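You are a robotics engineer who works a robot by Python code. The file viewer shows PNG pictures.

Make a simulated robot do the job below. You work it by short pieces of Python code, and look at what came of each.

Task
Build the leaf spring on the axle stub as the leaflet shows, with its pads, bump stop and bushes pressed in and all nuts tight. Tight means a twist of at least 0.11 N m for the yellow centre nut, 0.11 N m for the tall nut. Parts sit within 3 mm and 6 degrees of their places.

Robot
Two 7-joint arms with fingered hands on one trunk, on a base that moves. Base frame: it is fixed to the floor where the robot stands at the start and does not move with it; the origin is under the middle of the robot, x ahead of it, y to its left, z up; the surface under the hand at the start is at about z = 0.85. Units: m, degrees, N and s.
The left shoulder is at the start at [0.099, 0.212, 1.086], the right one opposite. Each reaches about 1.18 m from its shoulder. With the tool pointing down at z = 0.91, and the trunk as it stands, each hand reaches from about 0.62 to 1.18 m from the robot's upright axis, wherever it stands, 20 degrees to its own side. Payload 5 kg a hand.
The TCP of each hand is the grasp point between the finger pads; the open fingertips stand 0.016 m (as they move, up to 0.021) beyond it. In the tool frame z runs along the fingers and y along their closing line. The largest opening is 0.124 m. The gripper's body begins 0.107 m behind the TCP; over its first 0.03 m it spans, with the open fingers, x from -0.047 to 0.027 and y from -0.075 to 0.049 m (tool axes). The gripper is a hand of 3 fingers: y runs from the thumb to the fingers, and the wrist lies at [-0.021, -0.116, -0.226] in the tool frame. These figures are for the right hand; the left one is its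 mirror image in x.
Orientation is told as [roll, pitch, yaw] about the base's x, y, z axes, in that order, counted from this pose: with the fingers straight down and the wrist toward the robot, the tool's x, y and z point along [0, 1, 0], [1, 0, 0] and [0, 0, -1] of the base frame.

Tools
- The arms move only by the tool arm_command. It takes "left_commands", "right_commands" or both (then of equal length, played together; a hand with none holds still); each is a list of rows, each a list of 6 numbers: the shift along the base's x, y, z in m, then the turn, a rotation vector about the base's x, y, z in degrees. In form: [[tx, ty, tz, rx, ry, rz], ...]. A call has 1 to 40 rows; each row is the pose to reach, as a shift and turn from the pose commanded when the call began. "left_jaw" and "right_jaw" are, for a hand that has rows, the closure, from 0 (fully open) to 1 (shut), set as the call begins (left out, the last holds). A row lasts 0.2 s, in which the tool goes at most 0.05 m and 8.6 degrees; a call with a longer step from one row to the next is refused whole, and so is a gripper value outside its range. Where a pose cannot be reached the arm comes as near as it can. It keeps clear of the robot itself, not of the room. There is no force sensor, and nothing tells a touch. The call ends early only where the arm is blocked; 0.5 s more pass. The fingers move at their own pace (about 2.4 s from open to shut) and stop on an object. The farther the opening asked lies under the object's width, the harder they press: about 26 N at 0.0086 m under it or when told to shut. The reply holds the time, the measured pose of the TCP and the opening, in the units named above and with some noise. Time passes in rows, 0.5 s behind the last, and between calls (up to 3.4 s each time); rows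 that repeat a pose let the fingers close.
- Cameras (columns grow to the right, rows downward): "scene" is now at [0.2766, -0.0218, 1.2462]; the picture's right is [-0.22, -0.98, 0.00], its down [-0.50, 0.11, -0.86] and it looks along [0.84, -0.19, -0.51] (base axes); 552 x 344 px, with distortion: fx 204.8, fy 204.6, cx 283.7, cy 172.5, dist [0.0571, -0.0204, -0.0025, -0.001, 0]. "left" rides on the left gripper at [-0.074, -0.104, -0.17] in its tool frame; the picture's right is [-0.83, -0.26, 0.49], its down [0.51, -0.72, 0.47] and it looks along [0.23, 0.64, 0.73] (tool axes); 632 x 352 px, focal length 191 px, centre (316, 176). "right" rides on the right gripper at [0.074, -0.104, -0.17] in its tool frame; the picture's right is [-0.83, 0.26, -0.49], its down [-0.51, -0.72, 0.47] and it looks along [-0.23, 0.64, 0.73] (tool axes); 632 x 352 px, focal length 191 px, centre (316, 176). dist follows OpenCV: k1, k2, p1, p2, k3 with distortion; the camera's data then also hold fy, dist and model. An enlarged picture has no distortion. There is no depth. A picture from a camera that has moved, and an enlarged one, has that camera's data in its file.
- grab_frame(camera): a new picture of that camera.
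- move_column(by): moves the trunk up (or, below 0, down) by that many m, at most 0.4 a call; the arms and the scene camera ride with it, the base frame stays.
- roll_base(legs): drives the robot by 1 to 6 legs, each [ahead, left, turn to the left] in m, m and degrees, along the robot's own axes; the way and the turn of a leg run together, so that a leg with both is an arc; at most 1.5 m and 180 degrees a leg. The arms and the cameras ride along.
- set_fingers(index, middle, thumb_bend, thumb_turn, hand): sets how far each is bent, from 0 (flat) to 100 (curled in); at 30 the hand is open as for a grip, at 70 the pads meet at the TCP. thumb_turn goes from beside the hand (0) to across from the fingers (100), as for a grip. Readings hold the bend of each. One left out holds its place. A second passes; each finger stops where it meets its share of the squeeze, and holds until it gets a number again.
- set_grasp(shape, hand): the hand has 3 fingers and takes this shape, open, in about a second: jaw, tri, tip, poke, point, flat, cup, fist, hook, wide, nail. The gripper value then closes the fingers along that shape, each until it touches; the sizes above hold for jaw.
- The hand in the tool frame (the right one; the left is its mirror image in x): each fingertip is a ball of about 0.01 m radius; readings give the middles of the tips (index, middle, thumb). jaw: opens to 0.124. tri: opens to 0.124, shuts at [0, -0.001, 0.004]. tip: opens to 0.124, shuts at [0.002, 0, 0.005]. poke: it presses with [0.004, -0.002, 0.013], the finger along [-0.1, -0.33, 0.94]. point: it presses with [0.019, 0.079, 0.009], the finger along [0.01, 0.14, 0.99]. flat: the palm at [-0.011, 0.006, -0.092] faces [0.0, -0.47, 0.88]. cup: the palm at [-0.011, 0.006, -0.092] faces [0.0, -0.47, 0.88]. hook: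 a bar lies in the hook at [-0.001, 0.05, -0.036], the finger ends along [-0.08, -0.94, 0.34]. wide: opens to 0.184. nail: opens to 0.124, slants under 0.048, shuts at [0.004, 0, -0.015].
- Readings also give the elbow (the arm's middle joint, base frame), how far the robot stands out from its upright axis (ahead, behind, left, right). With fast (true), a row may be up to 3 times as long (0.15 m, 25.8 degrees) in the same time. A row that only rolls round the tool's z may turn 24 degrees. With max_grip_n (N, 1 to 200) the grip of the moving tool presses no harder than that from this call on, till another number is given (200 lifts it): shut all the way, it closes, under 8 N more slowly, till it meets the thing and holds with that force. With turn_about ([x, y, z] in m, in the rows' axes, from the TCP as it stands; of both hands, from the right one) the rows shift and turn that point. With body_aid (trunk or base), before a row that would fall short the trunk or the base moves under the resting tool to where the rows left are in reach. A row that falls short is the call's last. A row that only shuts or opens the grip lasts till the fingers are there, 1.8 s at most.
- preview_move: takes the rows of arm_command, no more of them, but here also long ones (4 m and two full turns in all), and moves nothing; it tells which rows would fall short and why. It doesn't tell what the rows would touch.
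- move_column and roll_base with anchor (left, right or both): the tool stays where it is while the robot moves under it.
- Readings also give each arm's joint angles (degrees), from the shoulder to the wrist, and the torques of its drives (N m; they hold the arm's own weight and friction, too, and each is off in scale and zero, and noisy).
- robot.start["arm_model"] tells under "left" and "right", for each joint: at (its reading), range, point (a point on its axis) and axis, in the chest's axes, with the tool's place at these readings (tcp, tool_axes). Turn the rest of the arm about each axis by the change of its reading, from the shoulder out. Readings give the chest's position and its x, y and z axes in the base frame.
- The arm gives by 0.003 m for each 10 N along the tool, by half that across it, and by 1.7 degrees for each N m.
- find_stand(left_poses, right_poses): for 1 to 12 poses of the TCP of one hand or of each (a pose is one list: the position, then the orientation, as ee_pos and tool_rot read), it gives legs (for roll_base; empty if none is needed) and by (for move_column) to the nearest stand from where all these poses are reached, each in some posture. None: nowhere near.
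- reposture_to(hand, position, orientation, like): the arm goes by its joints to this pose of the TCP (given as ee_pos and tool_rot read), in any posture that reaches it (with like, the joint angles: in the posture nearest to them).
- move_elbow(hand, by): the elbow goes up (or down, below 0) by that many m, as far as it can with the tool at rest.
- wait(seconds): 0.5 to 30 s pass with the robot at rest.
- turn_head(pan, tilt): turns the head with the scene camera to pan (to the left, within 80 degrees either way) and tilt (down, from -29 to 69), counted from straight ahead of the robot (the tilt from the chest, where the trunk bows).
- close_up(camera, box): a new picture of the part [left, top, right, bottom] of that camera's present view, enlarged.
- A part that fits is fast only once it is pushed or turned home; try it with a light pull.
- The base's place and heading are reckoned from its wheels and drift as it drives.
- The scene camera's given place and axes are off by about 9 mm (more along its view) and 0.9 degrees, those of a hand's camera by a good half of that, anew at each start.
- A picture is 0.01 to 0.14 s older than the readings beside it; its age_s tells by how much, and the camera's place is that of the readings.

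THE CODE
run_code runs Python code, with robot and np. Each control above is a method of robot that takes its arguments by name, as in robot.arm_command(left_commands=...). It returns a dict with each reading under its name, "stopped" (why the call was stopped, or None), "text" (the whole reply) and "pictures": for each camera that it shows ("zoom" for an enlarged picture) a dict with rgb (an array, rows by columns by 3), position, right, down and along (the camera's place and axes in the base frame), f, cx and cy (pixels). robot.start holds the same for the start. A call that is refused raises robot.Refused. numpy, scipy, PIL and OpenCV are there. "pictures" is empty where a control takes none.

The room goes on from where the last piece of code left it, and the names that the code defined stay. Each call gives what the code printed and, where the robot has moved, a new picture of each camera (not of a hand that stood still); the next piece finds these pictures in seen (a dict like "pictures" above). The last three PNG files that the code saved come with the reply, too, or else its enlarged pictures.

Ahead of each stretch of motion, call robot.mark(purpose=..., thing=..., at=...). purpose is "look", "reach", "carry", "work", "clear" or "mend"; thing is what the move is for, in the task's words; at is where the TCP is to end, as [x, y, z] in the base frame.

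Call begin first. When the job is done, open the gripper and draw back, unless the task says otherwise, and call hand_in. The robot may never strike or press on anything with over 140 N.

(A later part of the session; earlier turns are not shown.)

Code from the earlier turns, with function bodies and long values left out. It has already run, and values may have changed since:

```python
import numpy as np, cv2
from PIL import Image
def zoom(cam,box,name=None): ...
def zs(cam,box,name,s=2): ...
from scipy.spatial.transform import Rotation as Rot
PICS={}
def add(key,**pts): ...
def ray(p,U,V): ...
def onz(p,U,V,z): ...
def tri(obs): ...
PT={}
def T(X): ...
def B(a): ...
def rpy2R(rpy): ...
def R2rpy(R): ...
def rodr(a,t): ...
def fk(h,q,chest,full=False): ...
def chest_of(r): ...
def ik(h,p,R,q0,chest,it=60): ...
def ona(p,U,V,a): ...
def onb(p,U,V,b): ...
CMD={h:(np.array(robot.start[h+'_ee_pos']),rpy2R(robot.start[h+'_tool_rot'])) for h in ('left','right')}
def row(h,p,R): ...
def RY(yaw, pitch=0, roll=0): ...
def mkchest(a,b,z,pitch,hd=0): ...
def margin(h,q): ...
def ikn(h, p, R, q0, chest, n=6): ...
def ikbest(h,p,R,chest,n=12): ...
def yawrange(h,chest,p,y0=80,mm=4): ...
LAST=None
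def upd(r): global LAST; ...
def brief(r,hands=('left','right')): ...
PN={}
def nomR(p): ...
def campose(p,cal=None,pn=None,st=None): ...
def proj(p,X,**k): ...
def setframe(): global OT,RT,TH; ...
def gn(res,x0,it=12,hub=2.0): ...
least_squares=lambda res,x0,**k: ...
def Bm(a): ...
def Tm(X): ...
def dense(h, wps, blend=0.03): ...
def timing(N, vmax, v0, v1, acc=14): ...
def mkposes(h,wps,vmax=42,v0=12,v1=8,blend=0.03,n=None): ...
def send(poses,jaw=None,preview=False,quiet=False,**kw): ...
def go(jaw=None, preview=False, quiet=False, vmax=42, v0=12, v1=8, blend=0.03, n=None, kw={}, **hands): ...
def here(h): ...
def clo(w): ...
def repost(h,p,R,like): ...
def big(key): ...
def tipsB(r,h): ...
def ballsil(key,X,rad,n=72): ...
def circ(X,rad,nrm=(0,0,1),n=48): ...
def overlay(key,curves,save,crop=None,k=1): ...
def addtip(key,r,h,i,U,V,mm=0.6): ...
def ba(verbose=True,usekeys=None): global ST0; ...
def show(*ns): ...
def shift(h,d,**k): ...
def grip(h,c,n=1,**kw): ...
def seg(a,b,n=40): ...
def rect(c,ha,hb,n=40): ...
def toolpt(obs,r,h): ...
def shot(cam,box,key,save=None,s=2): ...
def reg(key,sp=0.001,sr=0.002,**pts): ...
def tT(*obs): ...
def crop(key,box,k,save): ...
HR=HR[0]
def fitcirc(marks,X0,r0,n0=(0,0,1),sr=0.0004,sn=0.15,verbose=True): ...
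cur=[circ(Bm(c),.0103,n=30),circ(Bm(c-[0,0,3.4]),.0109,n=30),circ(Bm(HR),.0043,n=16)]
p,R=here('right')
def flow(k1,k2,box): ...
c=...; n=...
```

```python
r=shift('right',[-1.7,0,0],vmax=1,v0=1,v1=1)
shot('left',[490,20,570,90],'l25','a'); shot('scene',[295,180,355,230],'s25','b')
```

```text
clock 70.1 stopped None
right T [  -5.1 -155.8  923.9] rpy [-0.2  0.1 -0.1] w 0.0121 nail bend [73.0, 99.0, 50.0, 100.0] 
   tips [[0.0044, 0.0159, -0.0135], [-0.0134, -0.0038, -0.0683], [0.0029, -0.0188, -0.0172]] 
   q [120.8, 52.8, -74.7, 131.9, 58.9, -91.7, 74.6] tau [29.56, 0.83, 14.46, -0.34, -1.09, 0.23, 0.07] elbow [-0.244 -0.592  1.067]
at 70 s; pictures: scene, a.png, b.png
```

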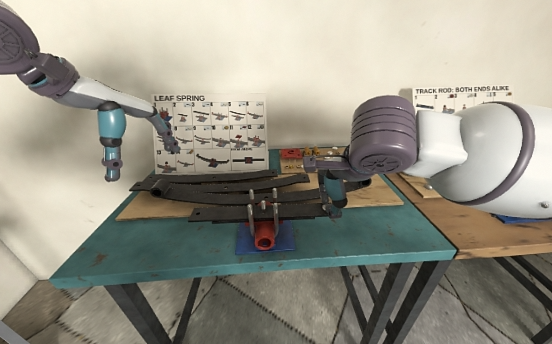

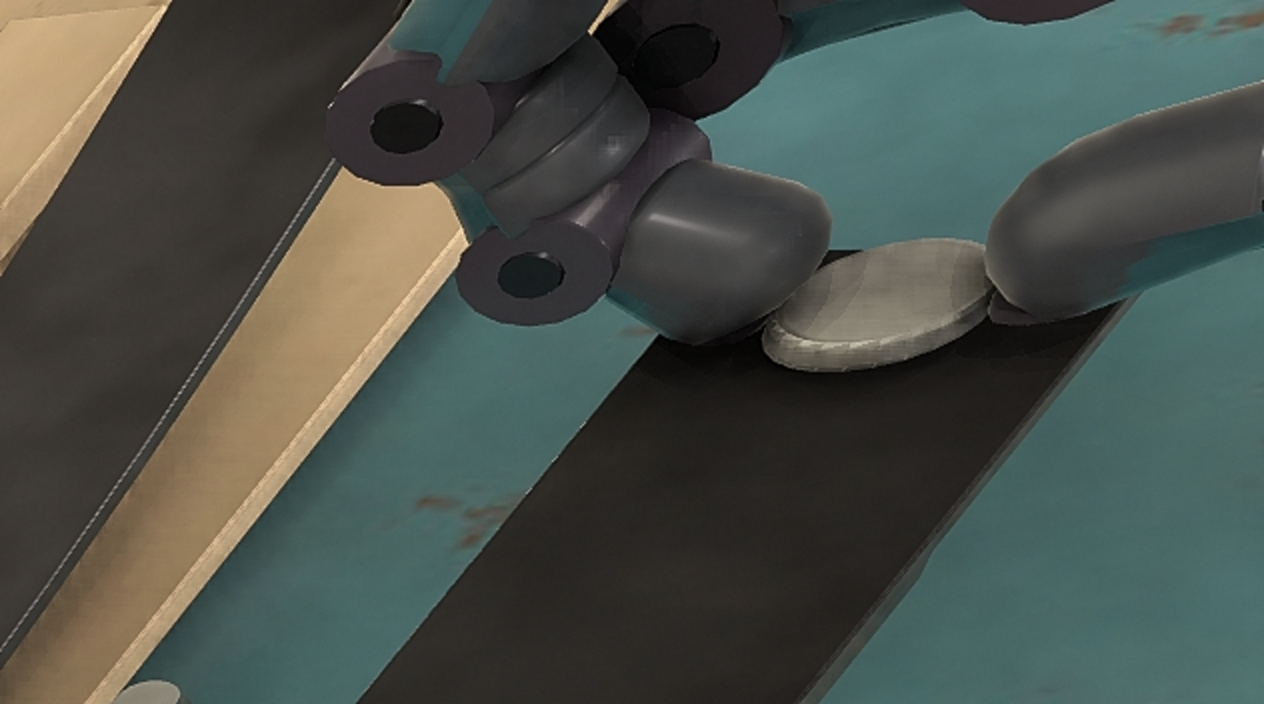

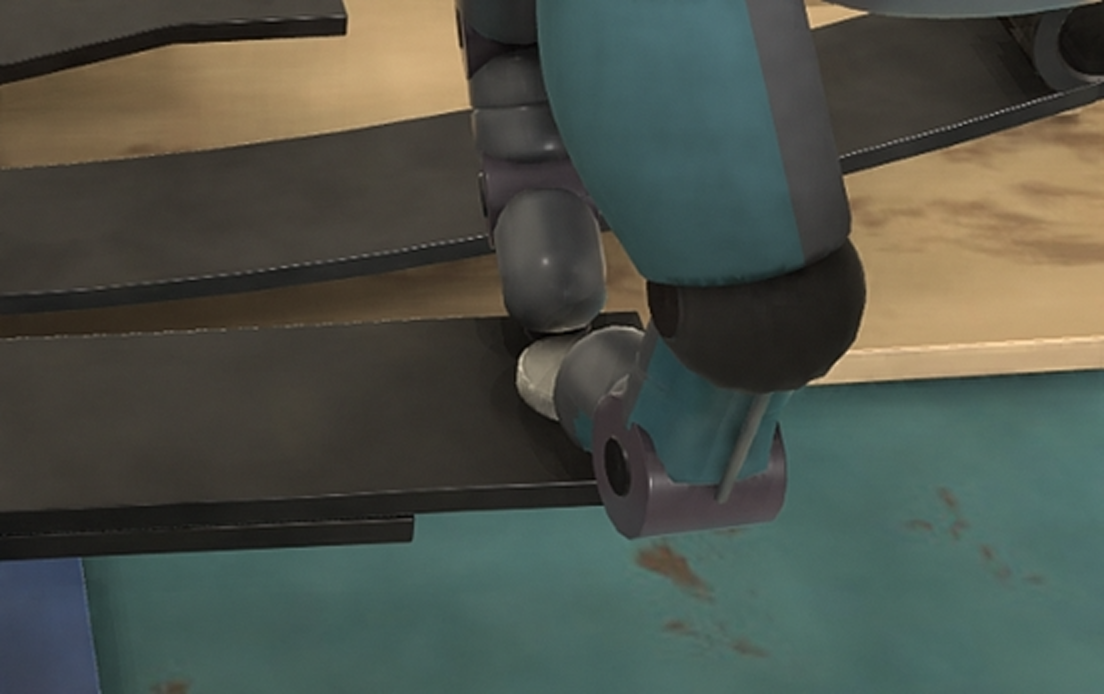

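```python
robot.mark(purpose='work',thing='pad: press in',at=list(CMD['right'][0]-[0,0,.003]))
r=shift('right',[0,0,-2.5],vmax=1.3,v0=1.3,v1=1.3)
shot('left',[490,20,570,90],'l26','a'); shot('scene',[295,180,355,230],'s26','b')
```

```text
clock 70.9 stopped None
right T [  -6.5 -155.3  922.4] rpy [-0.2  0.  -0.1] w 0.012 nail bend [73.0, 99.0, 50.0, 100.0] 
   tips [[0.0044, 0.0159, -0.0135], [-0.0134, -0.0038, -0.0683], [0.0029, -0.0188, -0.0172]] 
   q [120.6, 52.9, -74.7, 132.1, 58.7, -91.7, 74.8] tau [27.45, 1.23, 13.21, -1.42, -0.8, 0.28, 0.02] elbow [-0.243 -0.594  1.064]
at 71 s; pictures: scene, a.png, b.png
```

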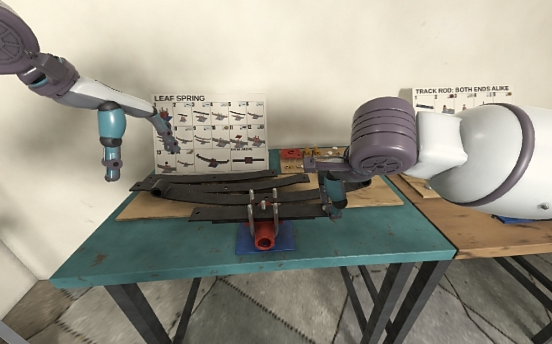

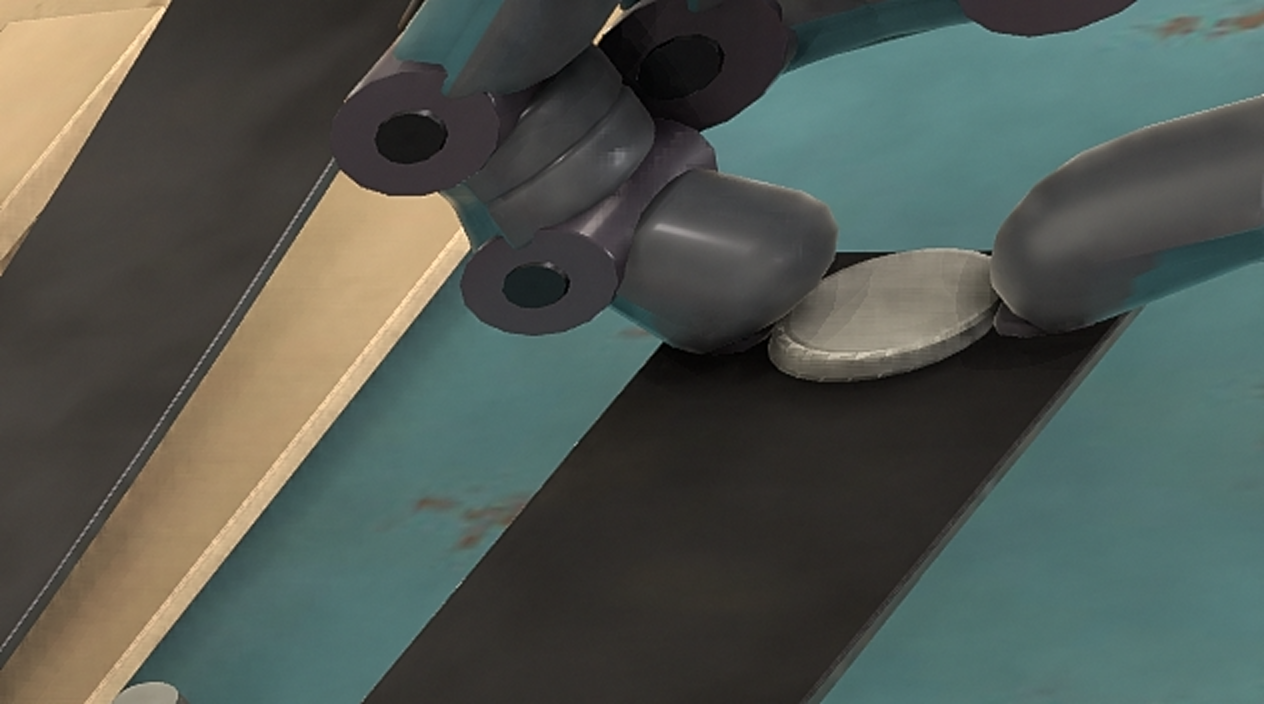

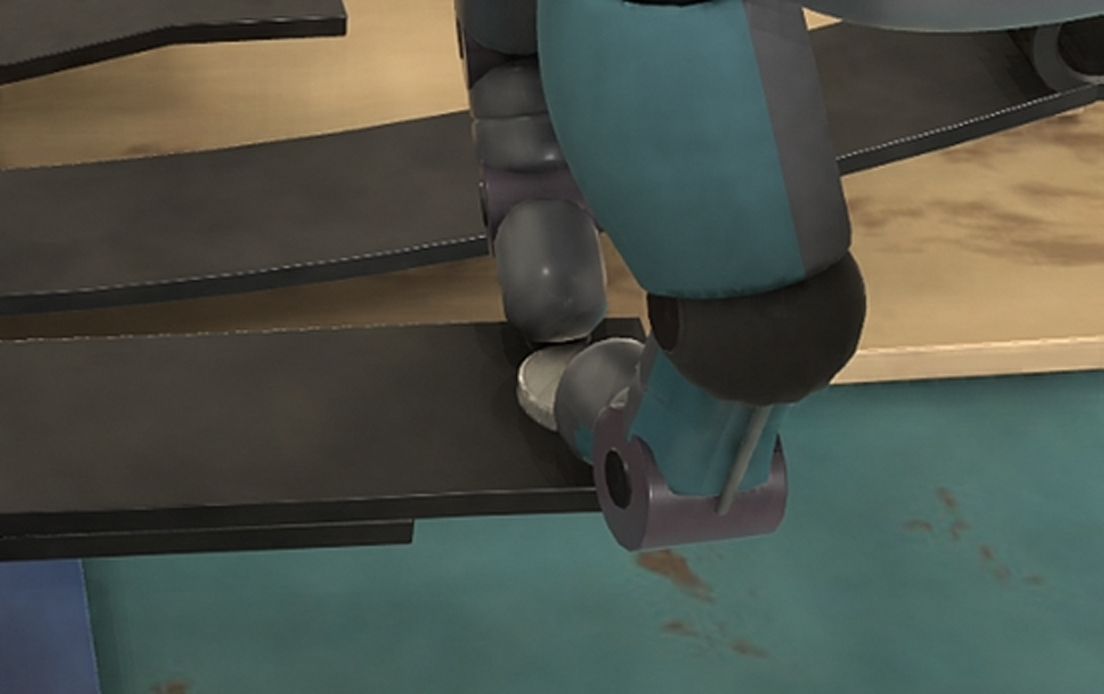

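```python
def align(k,kref,boxes,z):
    # register picture k on kref (same box, nearly same place) by patches that lie at height z
    pts={}
    for i,(b,zz) in enumerate(zip(boxes,z)):
        dx,dy,s=flow(kref,k,b); u,v=(b[0]+b[2])/2,(b[1]+b[3])/2
        nm='_%s%d'%(kref,i); PT[nm]=onz(kref,u,v,zz/1000); pts[nm]=(u+dx,v+dy)
    reg(k,**pts)
for k in ('l25','l26'): align(k,'l23',[[410,480,520,560],[100,40,200,160],[1140,2,1234,45]],[849,870,849])
for k in ('s26',): align(k,'s23',[[620,560,760,670],[240,0,380,60],[900,470,1060,600]],[849,900,849])
c,n=fitcirc({'l26':[(781,327),(800,344),(850,352),(910,345),(965,323),(992,300),(845,268),(895,254),(950,248),(990,256)],'s26':[(525,380),(530,358),(548,347),(535,400)]},HR+[0,0,4],10.1)
print('leaf',Tm(onz('l26',664,346,.9225)),Tm(onz('l26',1130,312,.9225)),ona('s26',590,488,-.0275)*1000,ona('s26',640,319,.0165)*1000,tT(('s26',640,319),('r24',762,256)))
crop('l26',[720,210,1080,430],3,'a'); crop('s26',[470,300,700,480],4,'b')
```

```text
reg l25 [ 0.1  0.8  1.   1.7  0.6 -2.8] res 21.6
reg l26 [-0.4 -1.5 -1.4 -0.2  2.1  2.7] res 26.5
reg s26 [ 0.3 -0.1  0.1 -0.3 -0.4  0.2] res 0.1
circle [  -4.4 -153.1  927.4] r 10.1 normal [0.035 0.017 0.999] max res mm 0.41
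leaf [  17.1841 -150.6742  922.5   ] [ -27.0821 -156.9485  922.5   ] [ -27.5    -148.8802  923.4594] [  16.5    -169.7688  922.7233] (array([  13.1, -168.5,  925.6]), [0.04, 0.04])
at 71 s; pictures: a.png, b.png
```

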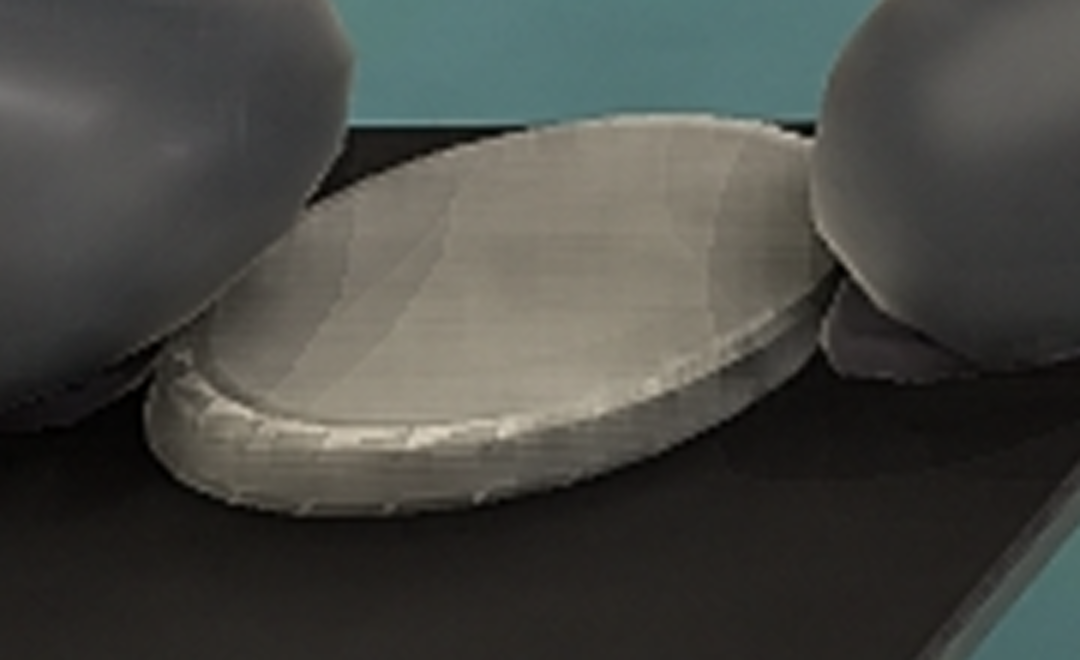

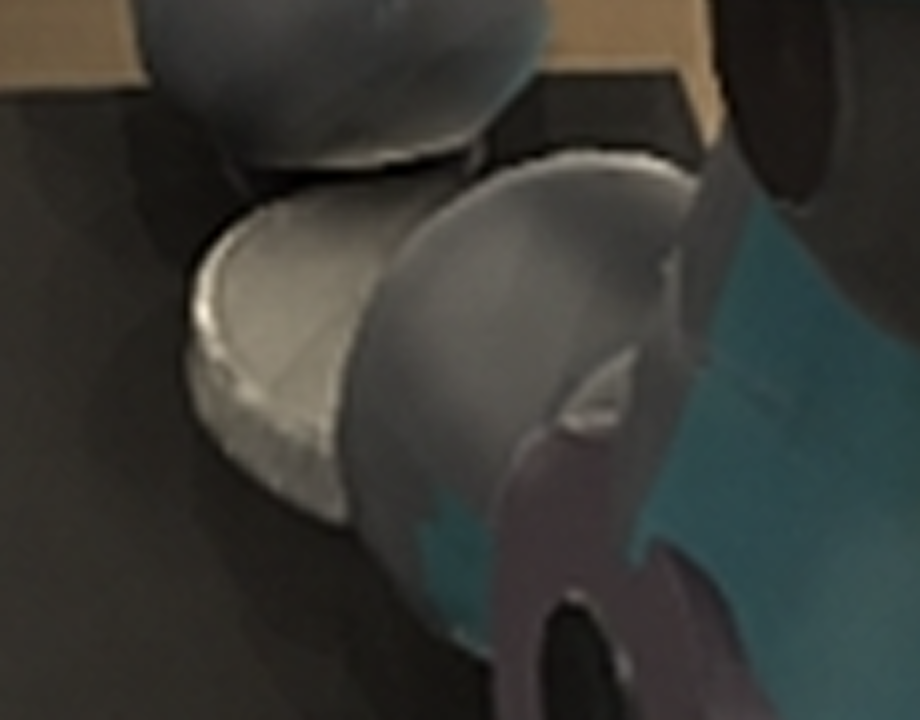

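```python
robot.mark(purpose='work',thing='pad: light pull',at=list(CMD['right'][0]+[0,0,.005]))
r=shift('right',[0,0,5],vmax=2,v0=2,v1=2)
shot('left',[490,20,570,90],'l27','a'); shot('scene',[295,180,355,230],'s27','b')
```

```text
clock 72.0 stopped None
right T [  -8.  -156.6  926.1] rpy [-0.2  0.1 -0.1] w 0.0111 nail bend [74.0, 99.0, 50.0, 100.0] 
   tips [[0.0061, 0.0126, -0.0165], [-0.0134, -0.0038, -0.0683], [0.0019, -0.0146, -0.0177]] 
   q [120.9, 52.8, -74.4, 132.2, 59.2, -92.1, 74.7] tau [29.93, 1.58, 15.01, -1.98, -1.0, 0.28, 0.03] elbow [-0.243 -0.593  1.067]
at 72 s; pictures: scene, right, a.png, b.png
```

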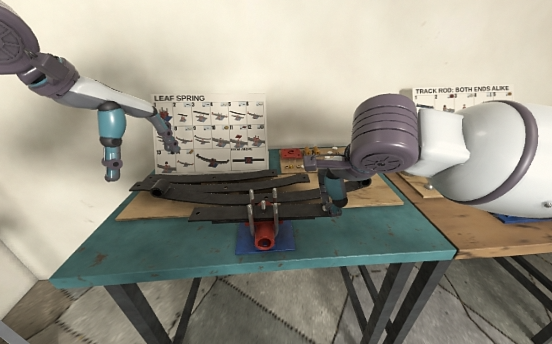

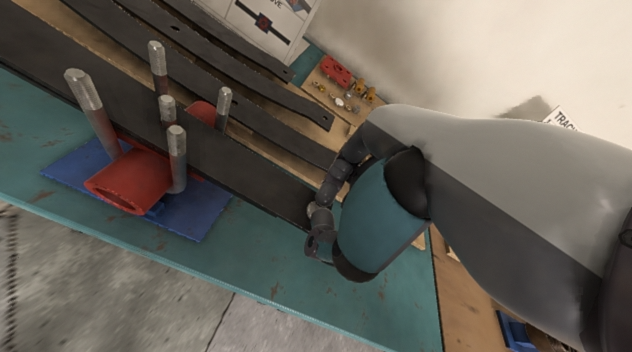

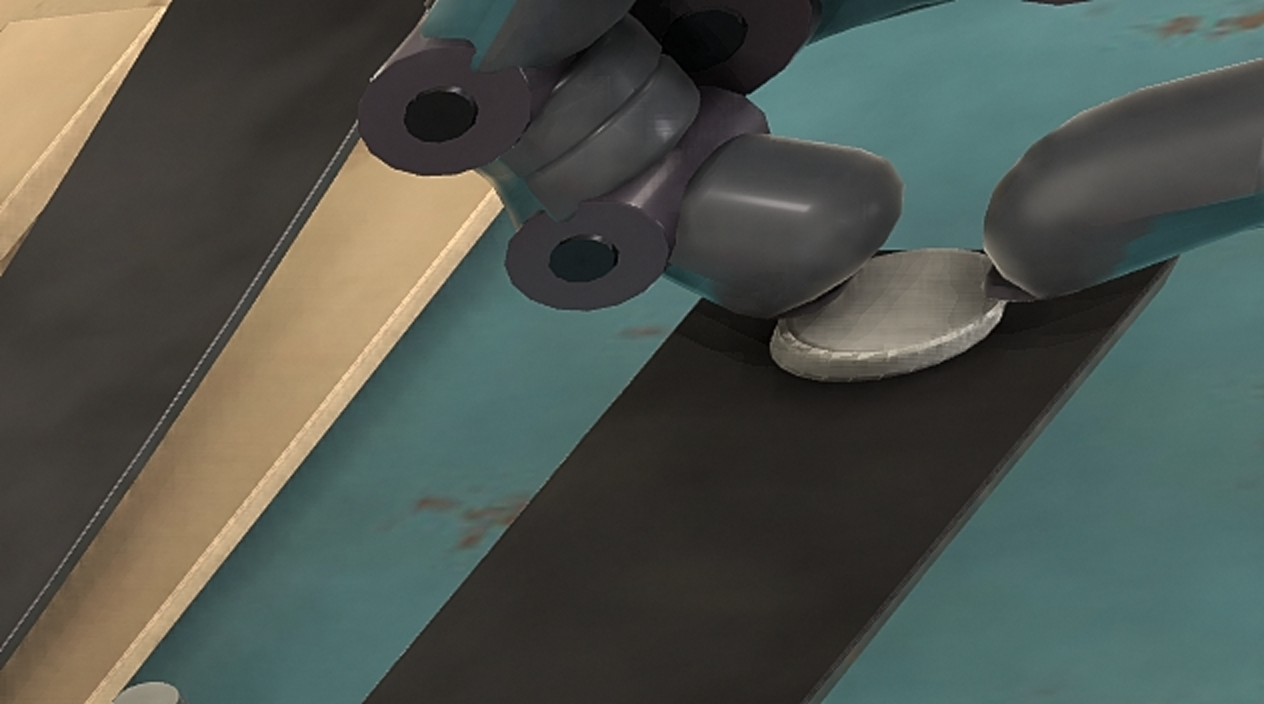

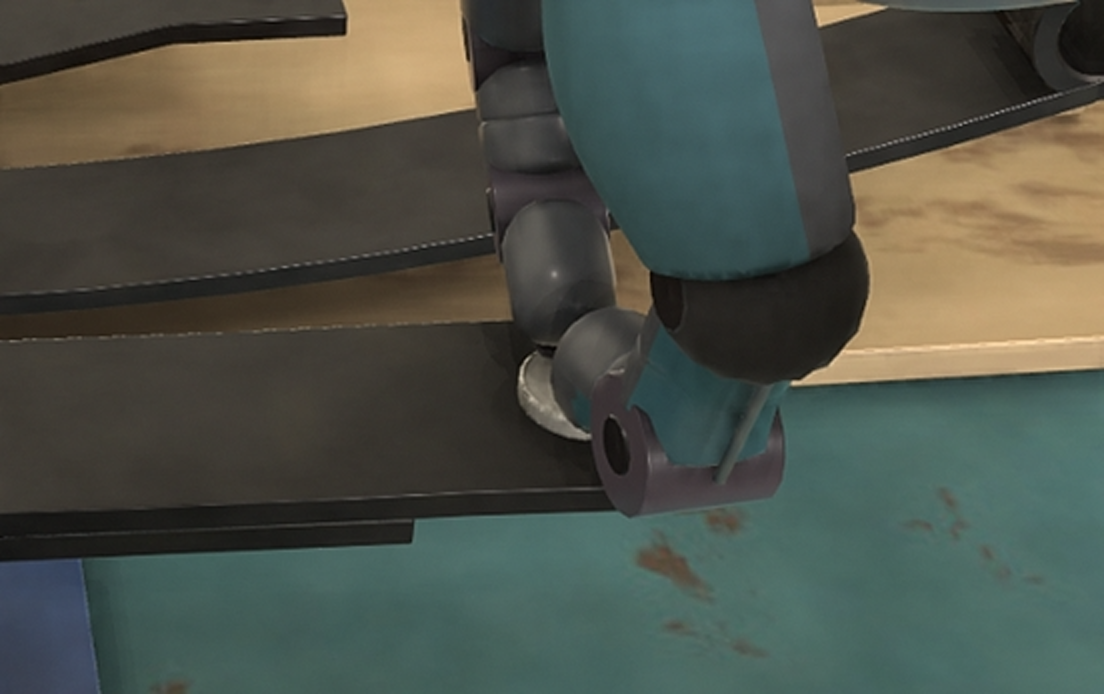

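```python
robot.mark(purpose='work',thing='pad: press home',at=list(CMD['right'][0]-[0,0,.004]))
r=shift('right',[0.5,0.5,-4],vmax=2,v0=2,v1=1.5)
shot('left',[490,20,570,90],'l28','a'); shot('scene',[295,180,355,230],'s28','b')
print([ (k,flow('s27','s28',b)) for k,b in (('L1 end',[370,500,440,560]),('pad',[505,375,548,430]),('L2 edge',[500,470,580,530]),('table',[620,560,760,670]))])
```

```text
clock 73.5 stopped None
right T [  -5.7 -154.6  924.2] rpy [-0.1  0.  -0.4] w 0.0 nail bend [76.0, 97.0, 54.0, 100.0] 
   tips [[0.0067, 0.0056, -0.014], [-0.0129, -0.0042, -0.0652], [0.0028, -0.0102, -0.0173]] 
   q [120.6, 52.7, -74.5, 132.0, 58.8, -91.9, 74.8] tau [25.96, 1.15, 12.64, -0.25, -0.37, 0.48, 0.1] elbow [-0.245 -0.594  1.065]
[('L1 end', (-1, 0, 1.0)), ('pad', (-2, 2, 0.92)), ('L2 edge', (10, 0, 1.0)), ('table', (-1, 0, 0.98))]
at 74 s; pictures: scene, right, a.png, b.png
```

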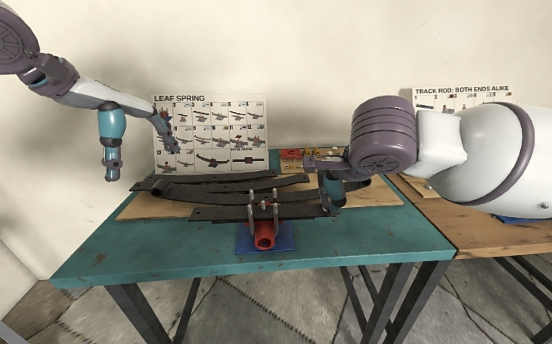

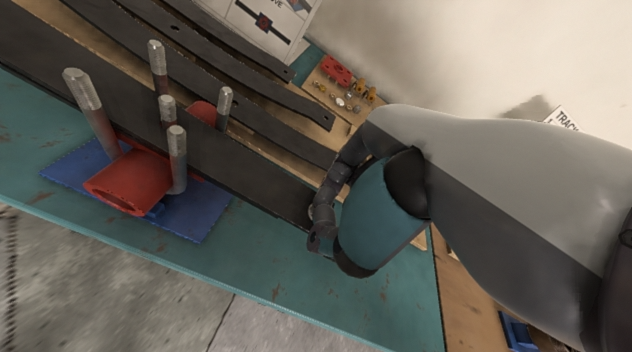

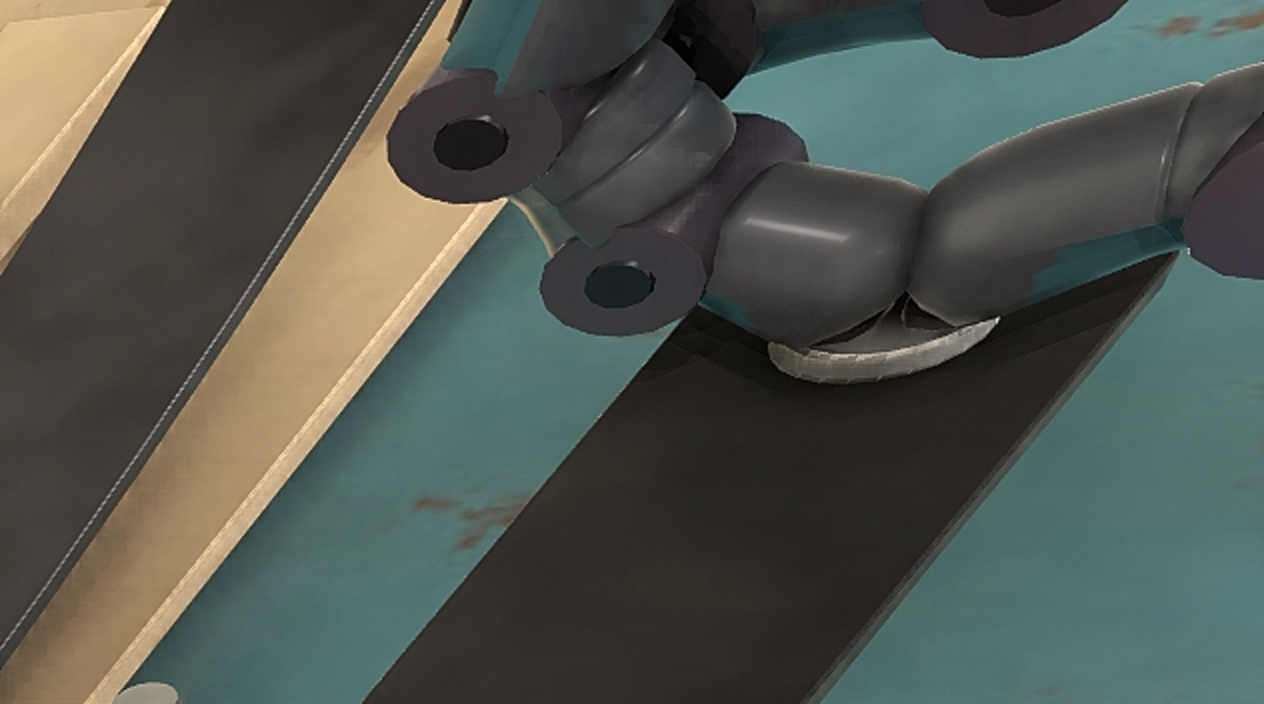

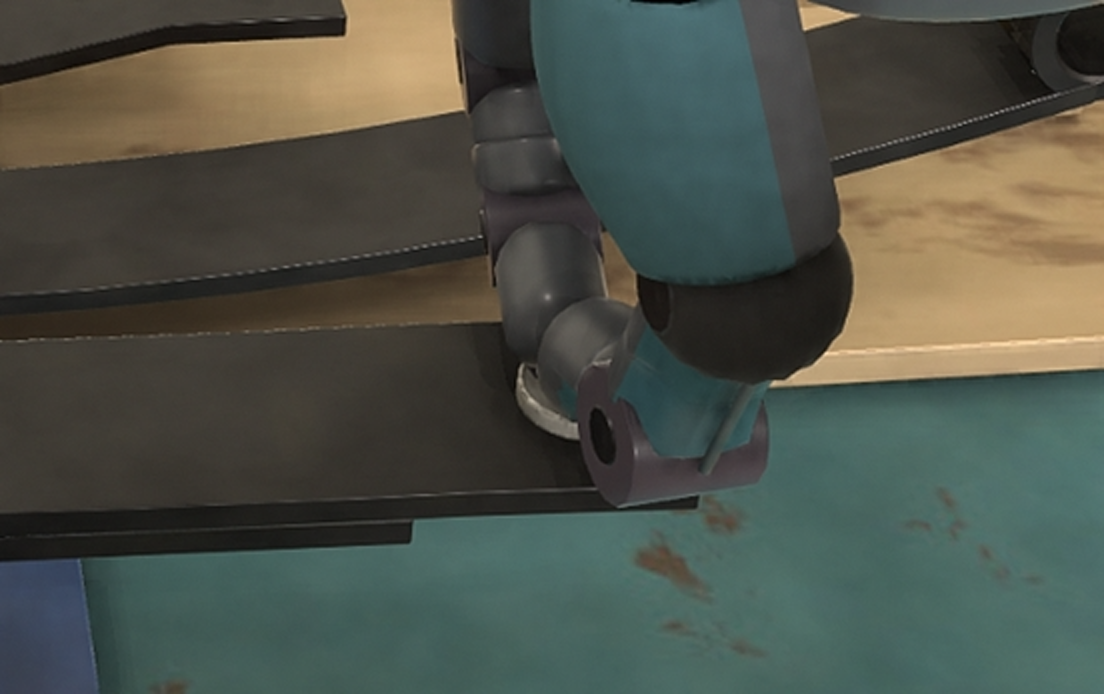

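```python
def fakecam(h,p,R):
    sx=-1 if h=='left' else 1
    pos=np.array([.074*sx,-.104,-.17]); rt=np.array([-.83,.26*sx,-.49*sx]); dn=np.array([-.51*sx,-.72,.47]); al=np.array([-.23*sx,.64,.73])
    return dict(position=Bm(p)+R@pos,right=R@rt,down=R@dn,along=R@al,f=191.4,cx=316,cy=176,s=1,cam=h,stand=1,pose='none')
for p_,R_ in (([100,440,1080],RY(-45,-25)),([100,440,1080],RY(-35,-25,-10)),([90,440,1080],RY(-40,-25,-10))):
    fc=fakecam('left',p_,R_); print(Tm(fc['position']).round(),proj(fc,Bm([[0,0,950],[0,254,950],[0,-254,950],[0,-280,1000],[0,280,1000],[400,-260,865],[240,176,880]])).round().tolist())
    go(preview=True,left=[(p_,R_)])
pp=Tm(PT['P1']); go(preview=True,right=[([0,-153,980],RY(0)),(pp+[0,0,80],RY(0)),(pp,RY(0)),(pp+[0,0,130],RY(0)),([0,154,1000],RY(20)),([0,154,925],RY(20)),([0,254,955],RY(0))])
```

```text
[ -70.  505. 1190.] [[508.0, 94.0], [490.0, 184.0], [518.0, 46.0], [515.0, 23.0], [478.0, 169.0], [391.0, 118.0], [381.0, 183.0]]
9 rows: every row is in reach
left fingertips at the last pose, as now bent (base frame): [[0.942, 0.304, 1.106], [0.966, 0.312, 1.106], [0.901, 0.428, 1.047]]
[ -64.  502. 1199.] [[532.0, 126.0], [495.0, 215.0], [552.0, 78.0], [555.0, 53.0], [487.0, 199.0], [405.0, 126.0], [384.0, 191.0]]
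9 rows: every row is in reach
left fingertips at the last pose, as now bent (base frame): [[0.952, 0.308, 1.108], [0.975, 0.319, 1.103], [0.891, 0.423, 1.047]]
[ -68.  516. 1199.] [[498.0, 127.0], [472.0, 207.0], [512.0, 85.0], [513.0, 63.0], [464.0, 192.0], [388.0, 131.0], [371.0, 192.0]]
9 rows: every row is in reach
left fingertips at the last pose, as now bent (base frame): [[0.938, 0.31, 1.108], [0.961, 0.319, 1.103], [0.887, 0.43, 1.047]]
33 rows: every row is in reach
right fingertips at the last pose, as now bent (base frame): [[0.77, 0.241, 0.969], [0.753, 0.226, 1.02], [0.754, 0.243, 0.972]]
at 74 s; pictures: scene
```

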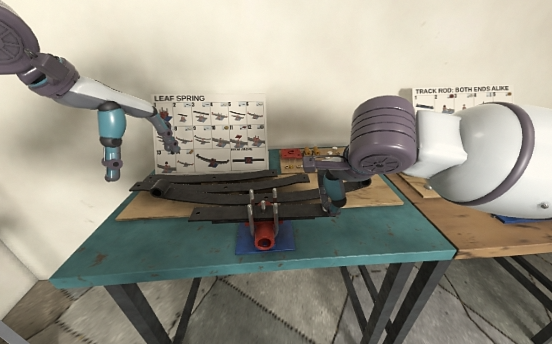

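```python
from scipy.ndimage import map_coordinates, gaussian_filter
from scipy.spatial import ConvexHull
def chan(key,w=(0,0,1.),sg=0.7):
    p=PICS[key]; kk=('ch',tuple(w),sg)
    if kk not in p: p[kk]=gaussian_filter(np.log(p['rgb'].astype(float)@np.array(w)+12),sg)
    return p[kk]
def samp(key,uv,w=(0,0,1.)):
    p=PICS[key]; return map_coordinates(chan(key,w),[uv[...,1]/p['s']-.5,uv[...,0]/p['s']-.5],order=1,mode='nearest')
def hullpts(uv,n=72):
    h=uv[ConvexHull(uv).vertices]; h=np.vstack([h,h[:1]]); d=np.r_[0,np.cumsum(np.linalg.norm(np.diff(h,axis=0),axis=1))]
    s=np.linspace(0,d[-1],n,endpoint=False); P=np.c_[np.interp(s,d,h[:,0]),np.interp(s,d,h[:,1])]
    t=np.roll(P,-1,0)-np.roll(P,1,0); N=np.c_[t[:,1],-t[:,0]]; N/=np.linalg.norm(N,axis=1)[:,None]
    if np.mean(np.sum(N*(P-P.mean(0)),1))<0: N=-N
    return P,N
def padmodel(c): return np.vstack([circ(Bm(c),.0101),circ(Bm(c-np.array([0,0,.7])),.0109),circ(Bm(c-np.array([0,0,3.3])),.0109),circ(Bm(c-np.array([0,0,3.9])),.0103)])
def silfit(keys,model,c0,rng_=(4,4,0),w=(0,0,1.),sign=1,clip=0.35):
    c=np.array(c0,float)
    for step,rg,dd in ((0.7,np.array(rng_,float),0.6),(0.15,np.minimum(rng_,0.9),0.25)):
        g=[np.arange(-x,x+1e-9,step) if x>0 else np.zeros(1) for x in rg]; G=np.stack(np.meshgrid(*g,indexing='ij'),-1).reshape(-1,3); S=np.zeros(len(G))
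        for k in keys:
            P,N=hullpts(proj(k,model(c))); u0=proj(k,Bm(c)); J=np.array([proj(k,Bm(c+e))-u0 for e in np.eye(3)]); d=max(1.5,dd*np.linalg.norm(J,axis=1).max())
            Q=P[None]+(G@J)[:,None]
            S+=np.clip(sign*(samp(k,Q-N*d,w)-samp(k,Q+N*d,w)),-0.1,clip).mean(1)
        c=c+G[S.argmax()]
    return c.round(2),round(S.max()/len(keys)/clip,2)
def tile(items,save,size=420):
    # items: (key, centre in table mm, half-width mm, curves)
    ims=[]
    for k,c,hw,cur in items:
        u=proj(k,Bm(c)); sc=max(np.linalg.norm(proj(k,Bm(np.array(c)+e))-u) for e in np.eye(3)); hp=hw*sc; kk=size/(2*hp)
        im=cv2.warpAffine(big(k),np.array([[kk,0,size/2-kk*(u[0]-.5)-.5],[0,kk,size/2-kk*(u[1]-.5)-.5]]),(size,size),flags=cv2.INTER_CUBIC)
        for cv_ in cur:
            uv=(cv_(k) if callable(cv_) else proj(k,np.atleast_2d(cv_))); uv=(uv-u)*kk+size/2
            for x,y in uv:
                if abs(x)<3000 and abs(y)<3000: cv2.circle(im,(int(round((x-.5)*8)),int(round((y-.5)*8))),9,(0,255,0),-1,cv2.LINE_AA,3)
        ims.append(im); TILES[len(ims)-1]=(k,u,kk,size)
    Image.fromarray(np.hstack(ims)).save(save+'.png')
TILES={}
def tl(U,V):
    size=TILES[0][3]; k,u,kk,size=TILES[int(U//size)]; return (k,u[0]+(U%size-size/2)/kk,u[1]+(V-size/2)/kk)
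def padsil(c): return lambda k: hullpts(proj(k,padmodel(np.array(c,float))),30)[0]
def camnow(cam):
    p=dict(robot.grab_frame(camera=cam)['pictures'][cam]); p.update(cam=cam,s=1,stand=1,pose=cam+'@%.1f'%LAST['clock']); return p
def look(cam,c,key,save=None,half=None):
    # enlarged picture centred on table point c (mm)
    p=camnow(cam); u=proj(p,Bm(c))
    if cam=='scene':
        x=(u-[p['cx'],p['cy']])/p['f']; r2=x@x; u=x*(1+.0571*r2-.0204*r2*r2)*p['f']+[p['cx'],p['cy']]
    H,W=p['rgb'].shape[:2]; hh=half or H/12; hw=hh*W/H
    u=np.clip(u,[hw,hh],[W-hw,H-hh])
    return shot(cam,[int(u[0]-hw),int(u[1]-hh),int(np.ceil(u[0]+hw)),int(np.ceil(u[1]+hh))],key,save)
print('test',silfit(['r21'],padmodel,Tm(PT['P2'])),silfit(['r20'],padmodel,Tm(PT['P2'])),silfit(['l23','r23','s23'],padmodel,[-5,-153,941],(3,3,3)))
robot.mark(purpose='clear',thing='pad',at=list(Bm([0,-153,975])))
pp=Tm(PT['P1']); PADOFF=np.array([1.0,3.5,4.4])
robot.mark(purpose='reach',thing='pad',at=list(Bm(pp-PADOFF)))
r=go(right=[([0,-154,975],RY(0)),(pp-PADOFF+[-30,0,95],RY(0)),(pp-PADOFF+[0,0,60],RY(0)),(pp-PADOFF+[0,0,25],RY(0))],left=[([90,440,1080],RY(-40,-25,-10))],jaw={'right':clo(20)},blend=0.025)
look('right',pp,'r29',half=45); c,s=silfit(['r29'],padmodel,pp); print(c,s)
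tile([('r29',pp,30,[padsil(c)])],'a'); shot('scene',[175,175,355,255],'s29','b'); shot('left',[370,50,590,230],'l29','c')
```

```text
test (array([ 344.14, -233.29,  865.42]), np.float64(0.51)) (array([ 344.14, -233.44,  865.42]), np.float64(0.54)) (array([  -6.35, -150.35,  942.8 ]), np.float64(0.31))
clock 76.8 stopped None
right T [ 315.2 -153.4  886. ] rpy [-0.1  0.2 -0.2] w 0.0188 nail bend [72.0, 93.0, 50.0, 100.0] 
   tips [[0.0053, 0.0201, -0.0144], [-0.0128, -0.0048, -0.057], [0.002, -0.0214, -0.0167]] 
   q [120.5, 32.0, -78.1, 78.7, 56.8, -72.1, 47.7] tau [45.34, 0.38, 16.53, 0.9, -0.86, 0.97, 0.09] elbow [-0.134 -0.458  1.056]
left T [  89.7  441.3 1079.7] rpy [-10. -25. -40.] w 0.1235 jaw bend [30.0, 30.0, 30.0, 97.0] 
   tips [[-0.0088, 0.0717, 0.0042], [0.0171, 0.0726, 0.0057], [-0.0004, -0.0718, 0.0024]] 
   q [94.1, 77.7, -34.4, 92.4, 121.8, -63.4, -28.7] tau [24.82, 16.99, 14.58, 1.08, 1.01, 1.29, 0.17] elbow [-0.424  0.654  1.052]
[ 316.77 -151.95  865.25] 0.56
at 77 s; pictures: scene, right, left, a.png, b.png, c.png
```

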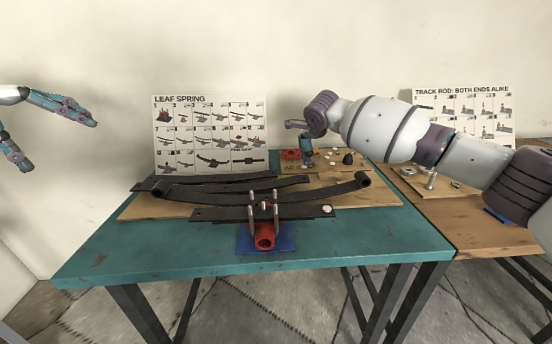

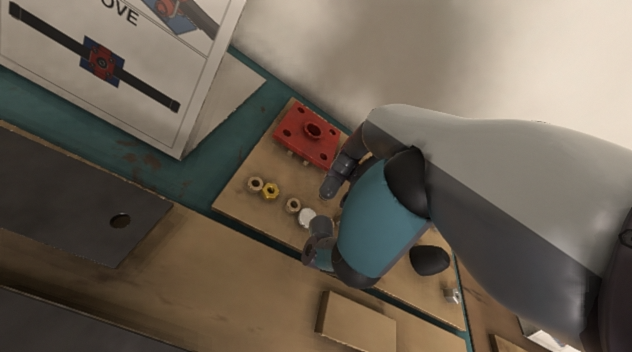

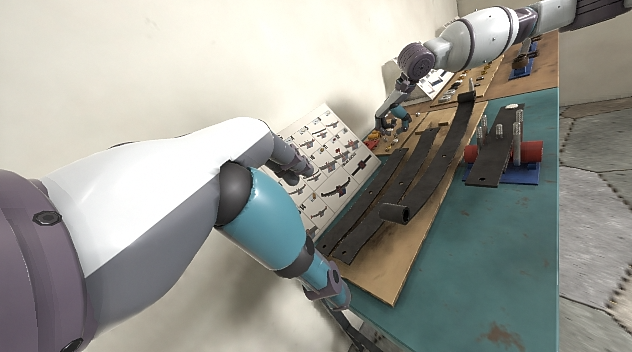

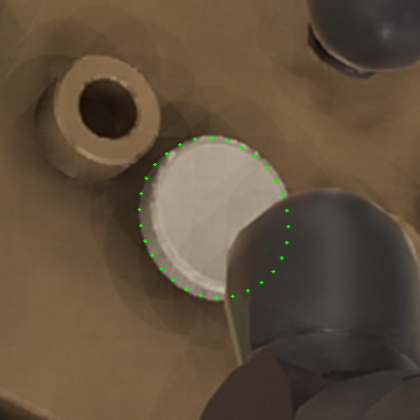

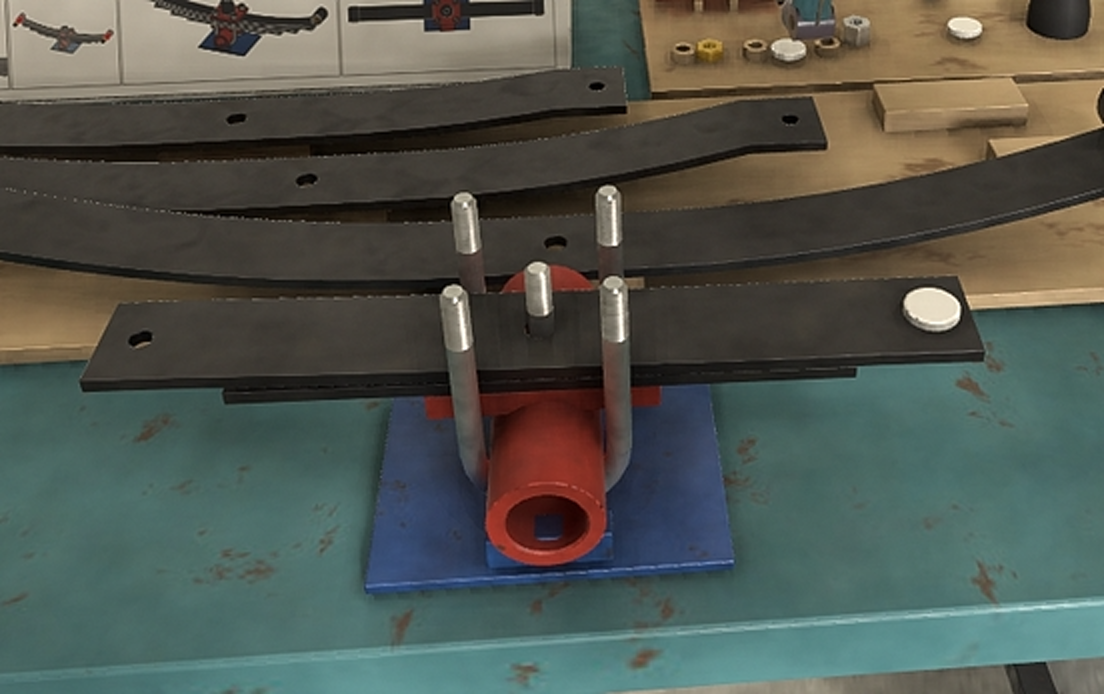

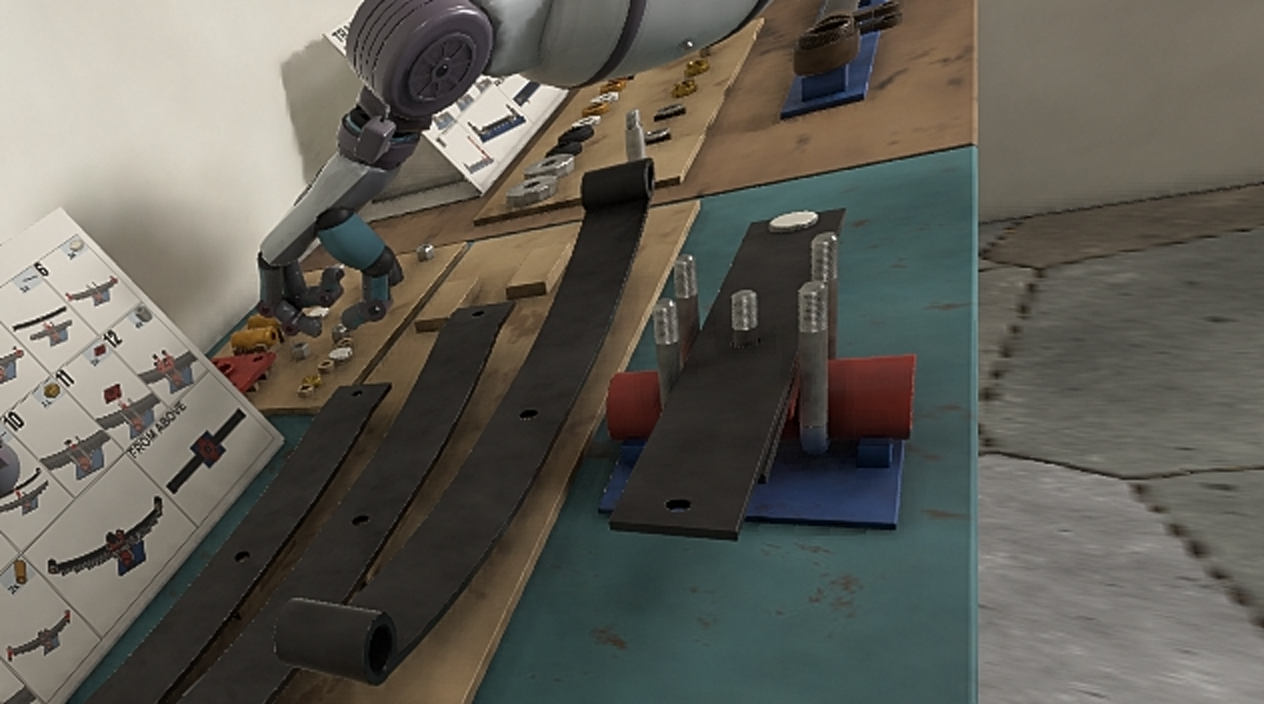

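```python
reg('s29',UFL=(453,290),UBL=(463,198),UBR=(608,191),UFR=(613,282),CB=(537,268),BPfr=(733,565),BPfl=(366,586),L4c=(307,179),L3c=(236,118),L4b=(790,119),L5c=(556,241),L3b=(597,86),P3=(965,26),P1=(789,47))
reg('l29',sp=.0015,sr=.003,UFL=(813,286),UBL=(666,302),UBR=(685,258),UFR=(825,237),CB=(744,294),BPfl=(897,523),BPbl=(601,509),L5c=(528,413),L4c=(361,520),L3c=(241,556),L3b=(357,393),L4b=(477,314),EyeL=(380,648),EyeR=(648,177))
REF={'scene':('s29',[175,175,355,255]),'left':('l29',[370,50,590,230])}
def hp(key):
    g=np.log(cv2.cvtColor(PICS[key]['rgb'],cv2.COLOR_RGB2GRAY).astype(np.float32)+15); g=cv2.GaussianBlur(g,(0,0),0.8)-cv2.GaussianBlur(g,(0,0),6)
    return np.clip(128+g*220,0,255).astype(np.uint8)
def autoreg(cam):
    k0,box=REF[cam]; k='auto_%s_%.1f'%(cam,LAST['clock']); p=shot(cam,box,k)
    a,b=hp(k0),hp(k); f=cv2.goodFeaturesToTrack(a,300,0.02,7,blockSize=5)
    lk=dict(winSize=(15,15),maxLevel=1)
    g,st,er=cv2.calcOpticalFlowPyrLK(a,b,f,None,**lk); f2,st2,_=cv2.calcOpticalFlowPyrLK(b,a,g,None,**lk)
    ok=(st[:,0]>0)&(st2[:,0]>0)&(np.linalg.norm(f-f2,axis=2)[:,0]<0.25)&(er[:,0]<9)
    f=(f[ok,0]+.5)*2; g=(g[ok,0]+.5)*2
    X=np.array([(lambda C,d:C+d*min(1.0,(0.87-C[2])/d[2] if d[2]<-.05 else 1.0))(*ray(k0,*uv)) for uv in f])
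    base=np.r_[np.array(PICS[k0]['position'])-p['position']+PN[PICS[k0]['pose']][:3],(Rot.from_rotvec(PN[PICS[k0]['pose']][3:])*Rot.from_matrix(nomR(PICS[k0])@nomR(p).T)).as_rotvec()]
    use=np.ones(len(X),bool); x=base.copy()
    for th_ in (3,1.5,1.0):
        res=lambda x: np.concatenate([((proj(p,X[use],pn=x)-g[use])/0.7).ravel(),(x-base)/([.001]*3+[.002]*3)])
        x=gn(res,x,4,hub=1.0).x; e=np.linalg.norm(proj(p,X,pn=x)-g,axis=1); use=e<th_
    PN[p['pose']]=x; return int(use.sum())
def loc(*cams): print('autoreg',[(c,autoreg(c)) for c in cams])
HL=tT(('s29',140,339),('l29',679,505)); print(HL); HL=HL[0]
print('pad1',silfit(['s29','l29'],padmodel,[-5,-153,927.5],(3,3,3)))
def raw(key):
    q=dict(PICS[key]); q['pose']='none'; PICS[key+'_raw']=q; return key+'_raw'
def intool(key,X):
    t,R=PICS[key]['tcp']; return (X-t)@R*1000
k=raw('r22'); t=PICS[k]['tcp'][0]; c,s=silfit([k],padmodel,Tm(onz(k,555,381,t[2]+.0044)),(2,2,0)); PADT=intool(k,Bm(c)); print('held pad in tool',PADT,s)
c,s=silfit(['r29'],padmodel,pp); e=intool('r29',Bm(c))-PADT; print(e)
```

```text
reg s29 [ 1.  -0.4 -0.1 -0.6  1.   0.7] res 3.2
reg l29 [ 0.1 -0.2 -2.3  0.3  1.8 -0.7] res 1.9
(array([  5.3, 154.3, 923.7]), [0.32, 0.32])
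pad1 (array([  -6.2 , -152.35,  929.  ]), np.float64(0.99))
held pad in tool [ 1.8264  0.239  -4.4068] 0.34
[-0.3713  1.3919 25.1488]
at 77 s; pictures: none, as the robot has not moved
```

```python
c1=np.array([-6.2,-152.4,928.5])
look('scene',c1,'s29b'); look('left',c1,'l29b'); look('scene',Tm(PT['P6']),'s29c')
c,s=silfit(['s29b','l29b'],padmodel,c1,(2,2,2)); print(c,s)
c6,s=silfit(['s29c'],padmodel,Tm(PT['P6'])); print(c6,s)
tile([('s29b',c1,36,[padsil(c)]),('l29b',c1,36,[padsil(c)])],'a',600)
T1=dict(TILES)
tile([('s29c',c6,16,[])],'b',500); TILES.update(T1)
```

```text
[  -5.85 -152.55  928.2 ] 0.98
[ 476.95 -320.77  865.43] 0.92
at 77 s; pictures: a.png, b.png
```

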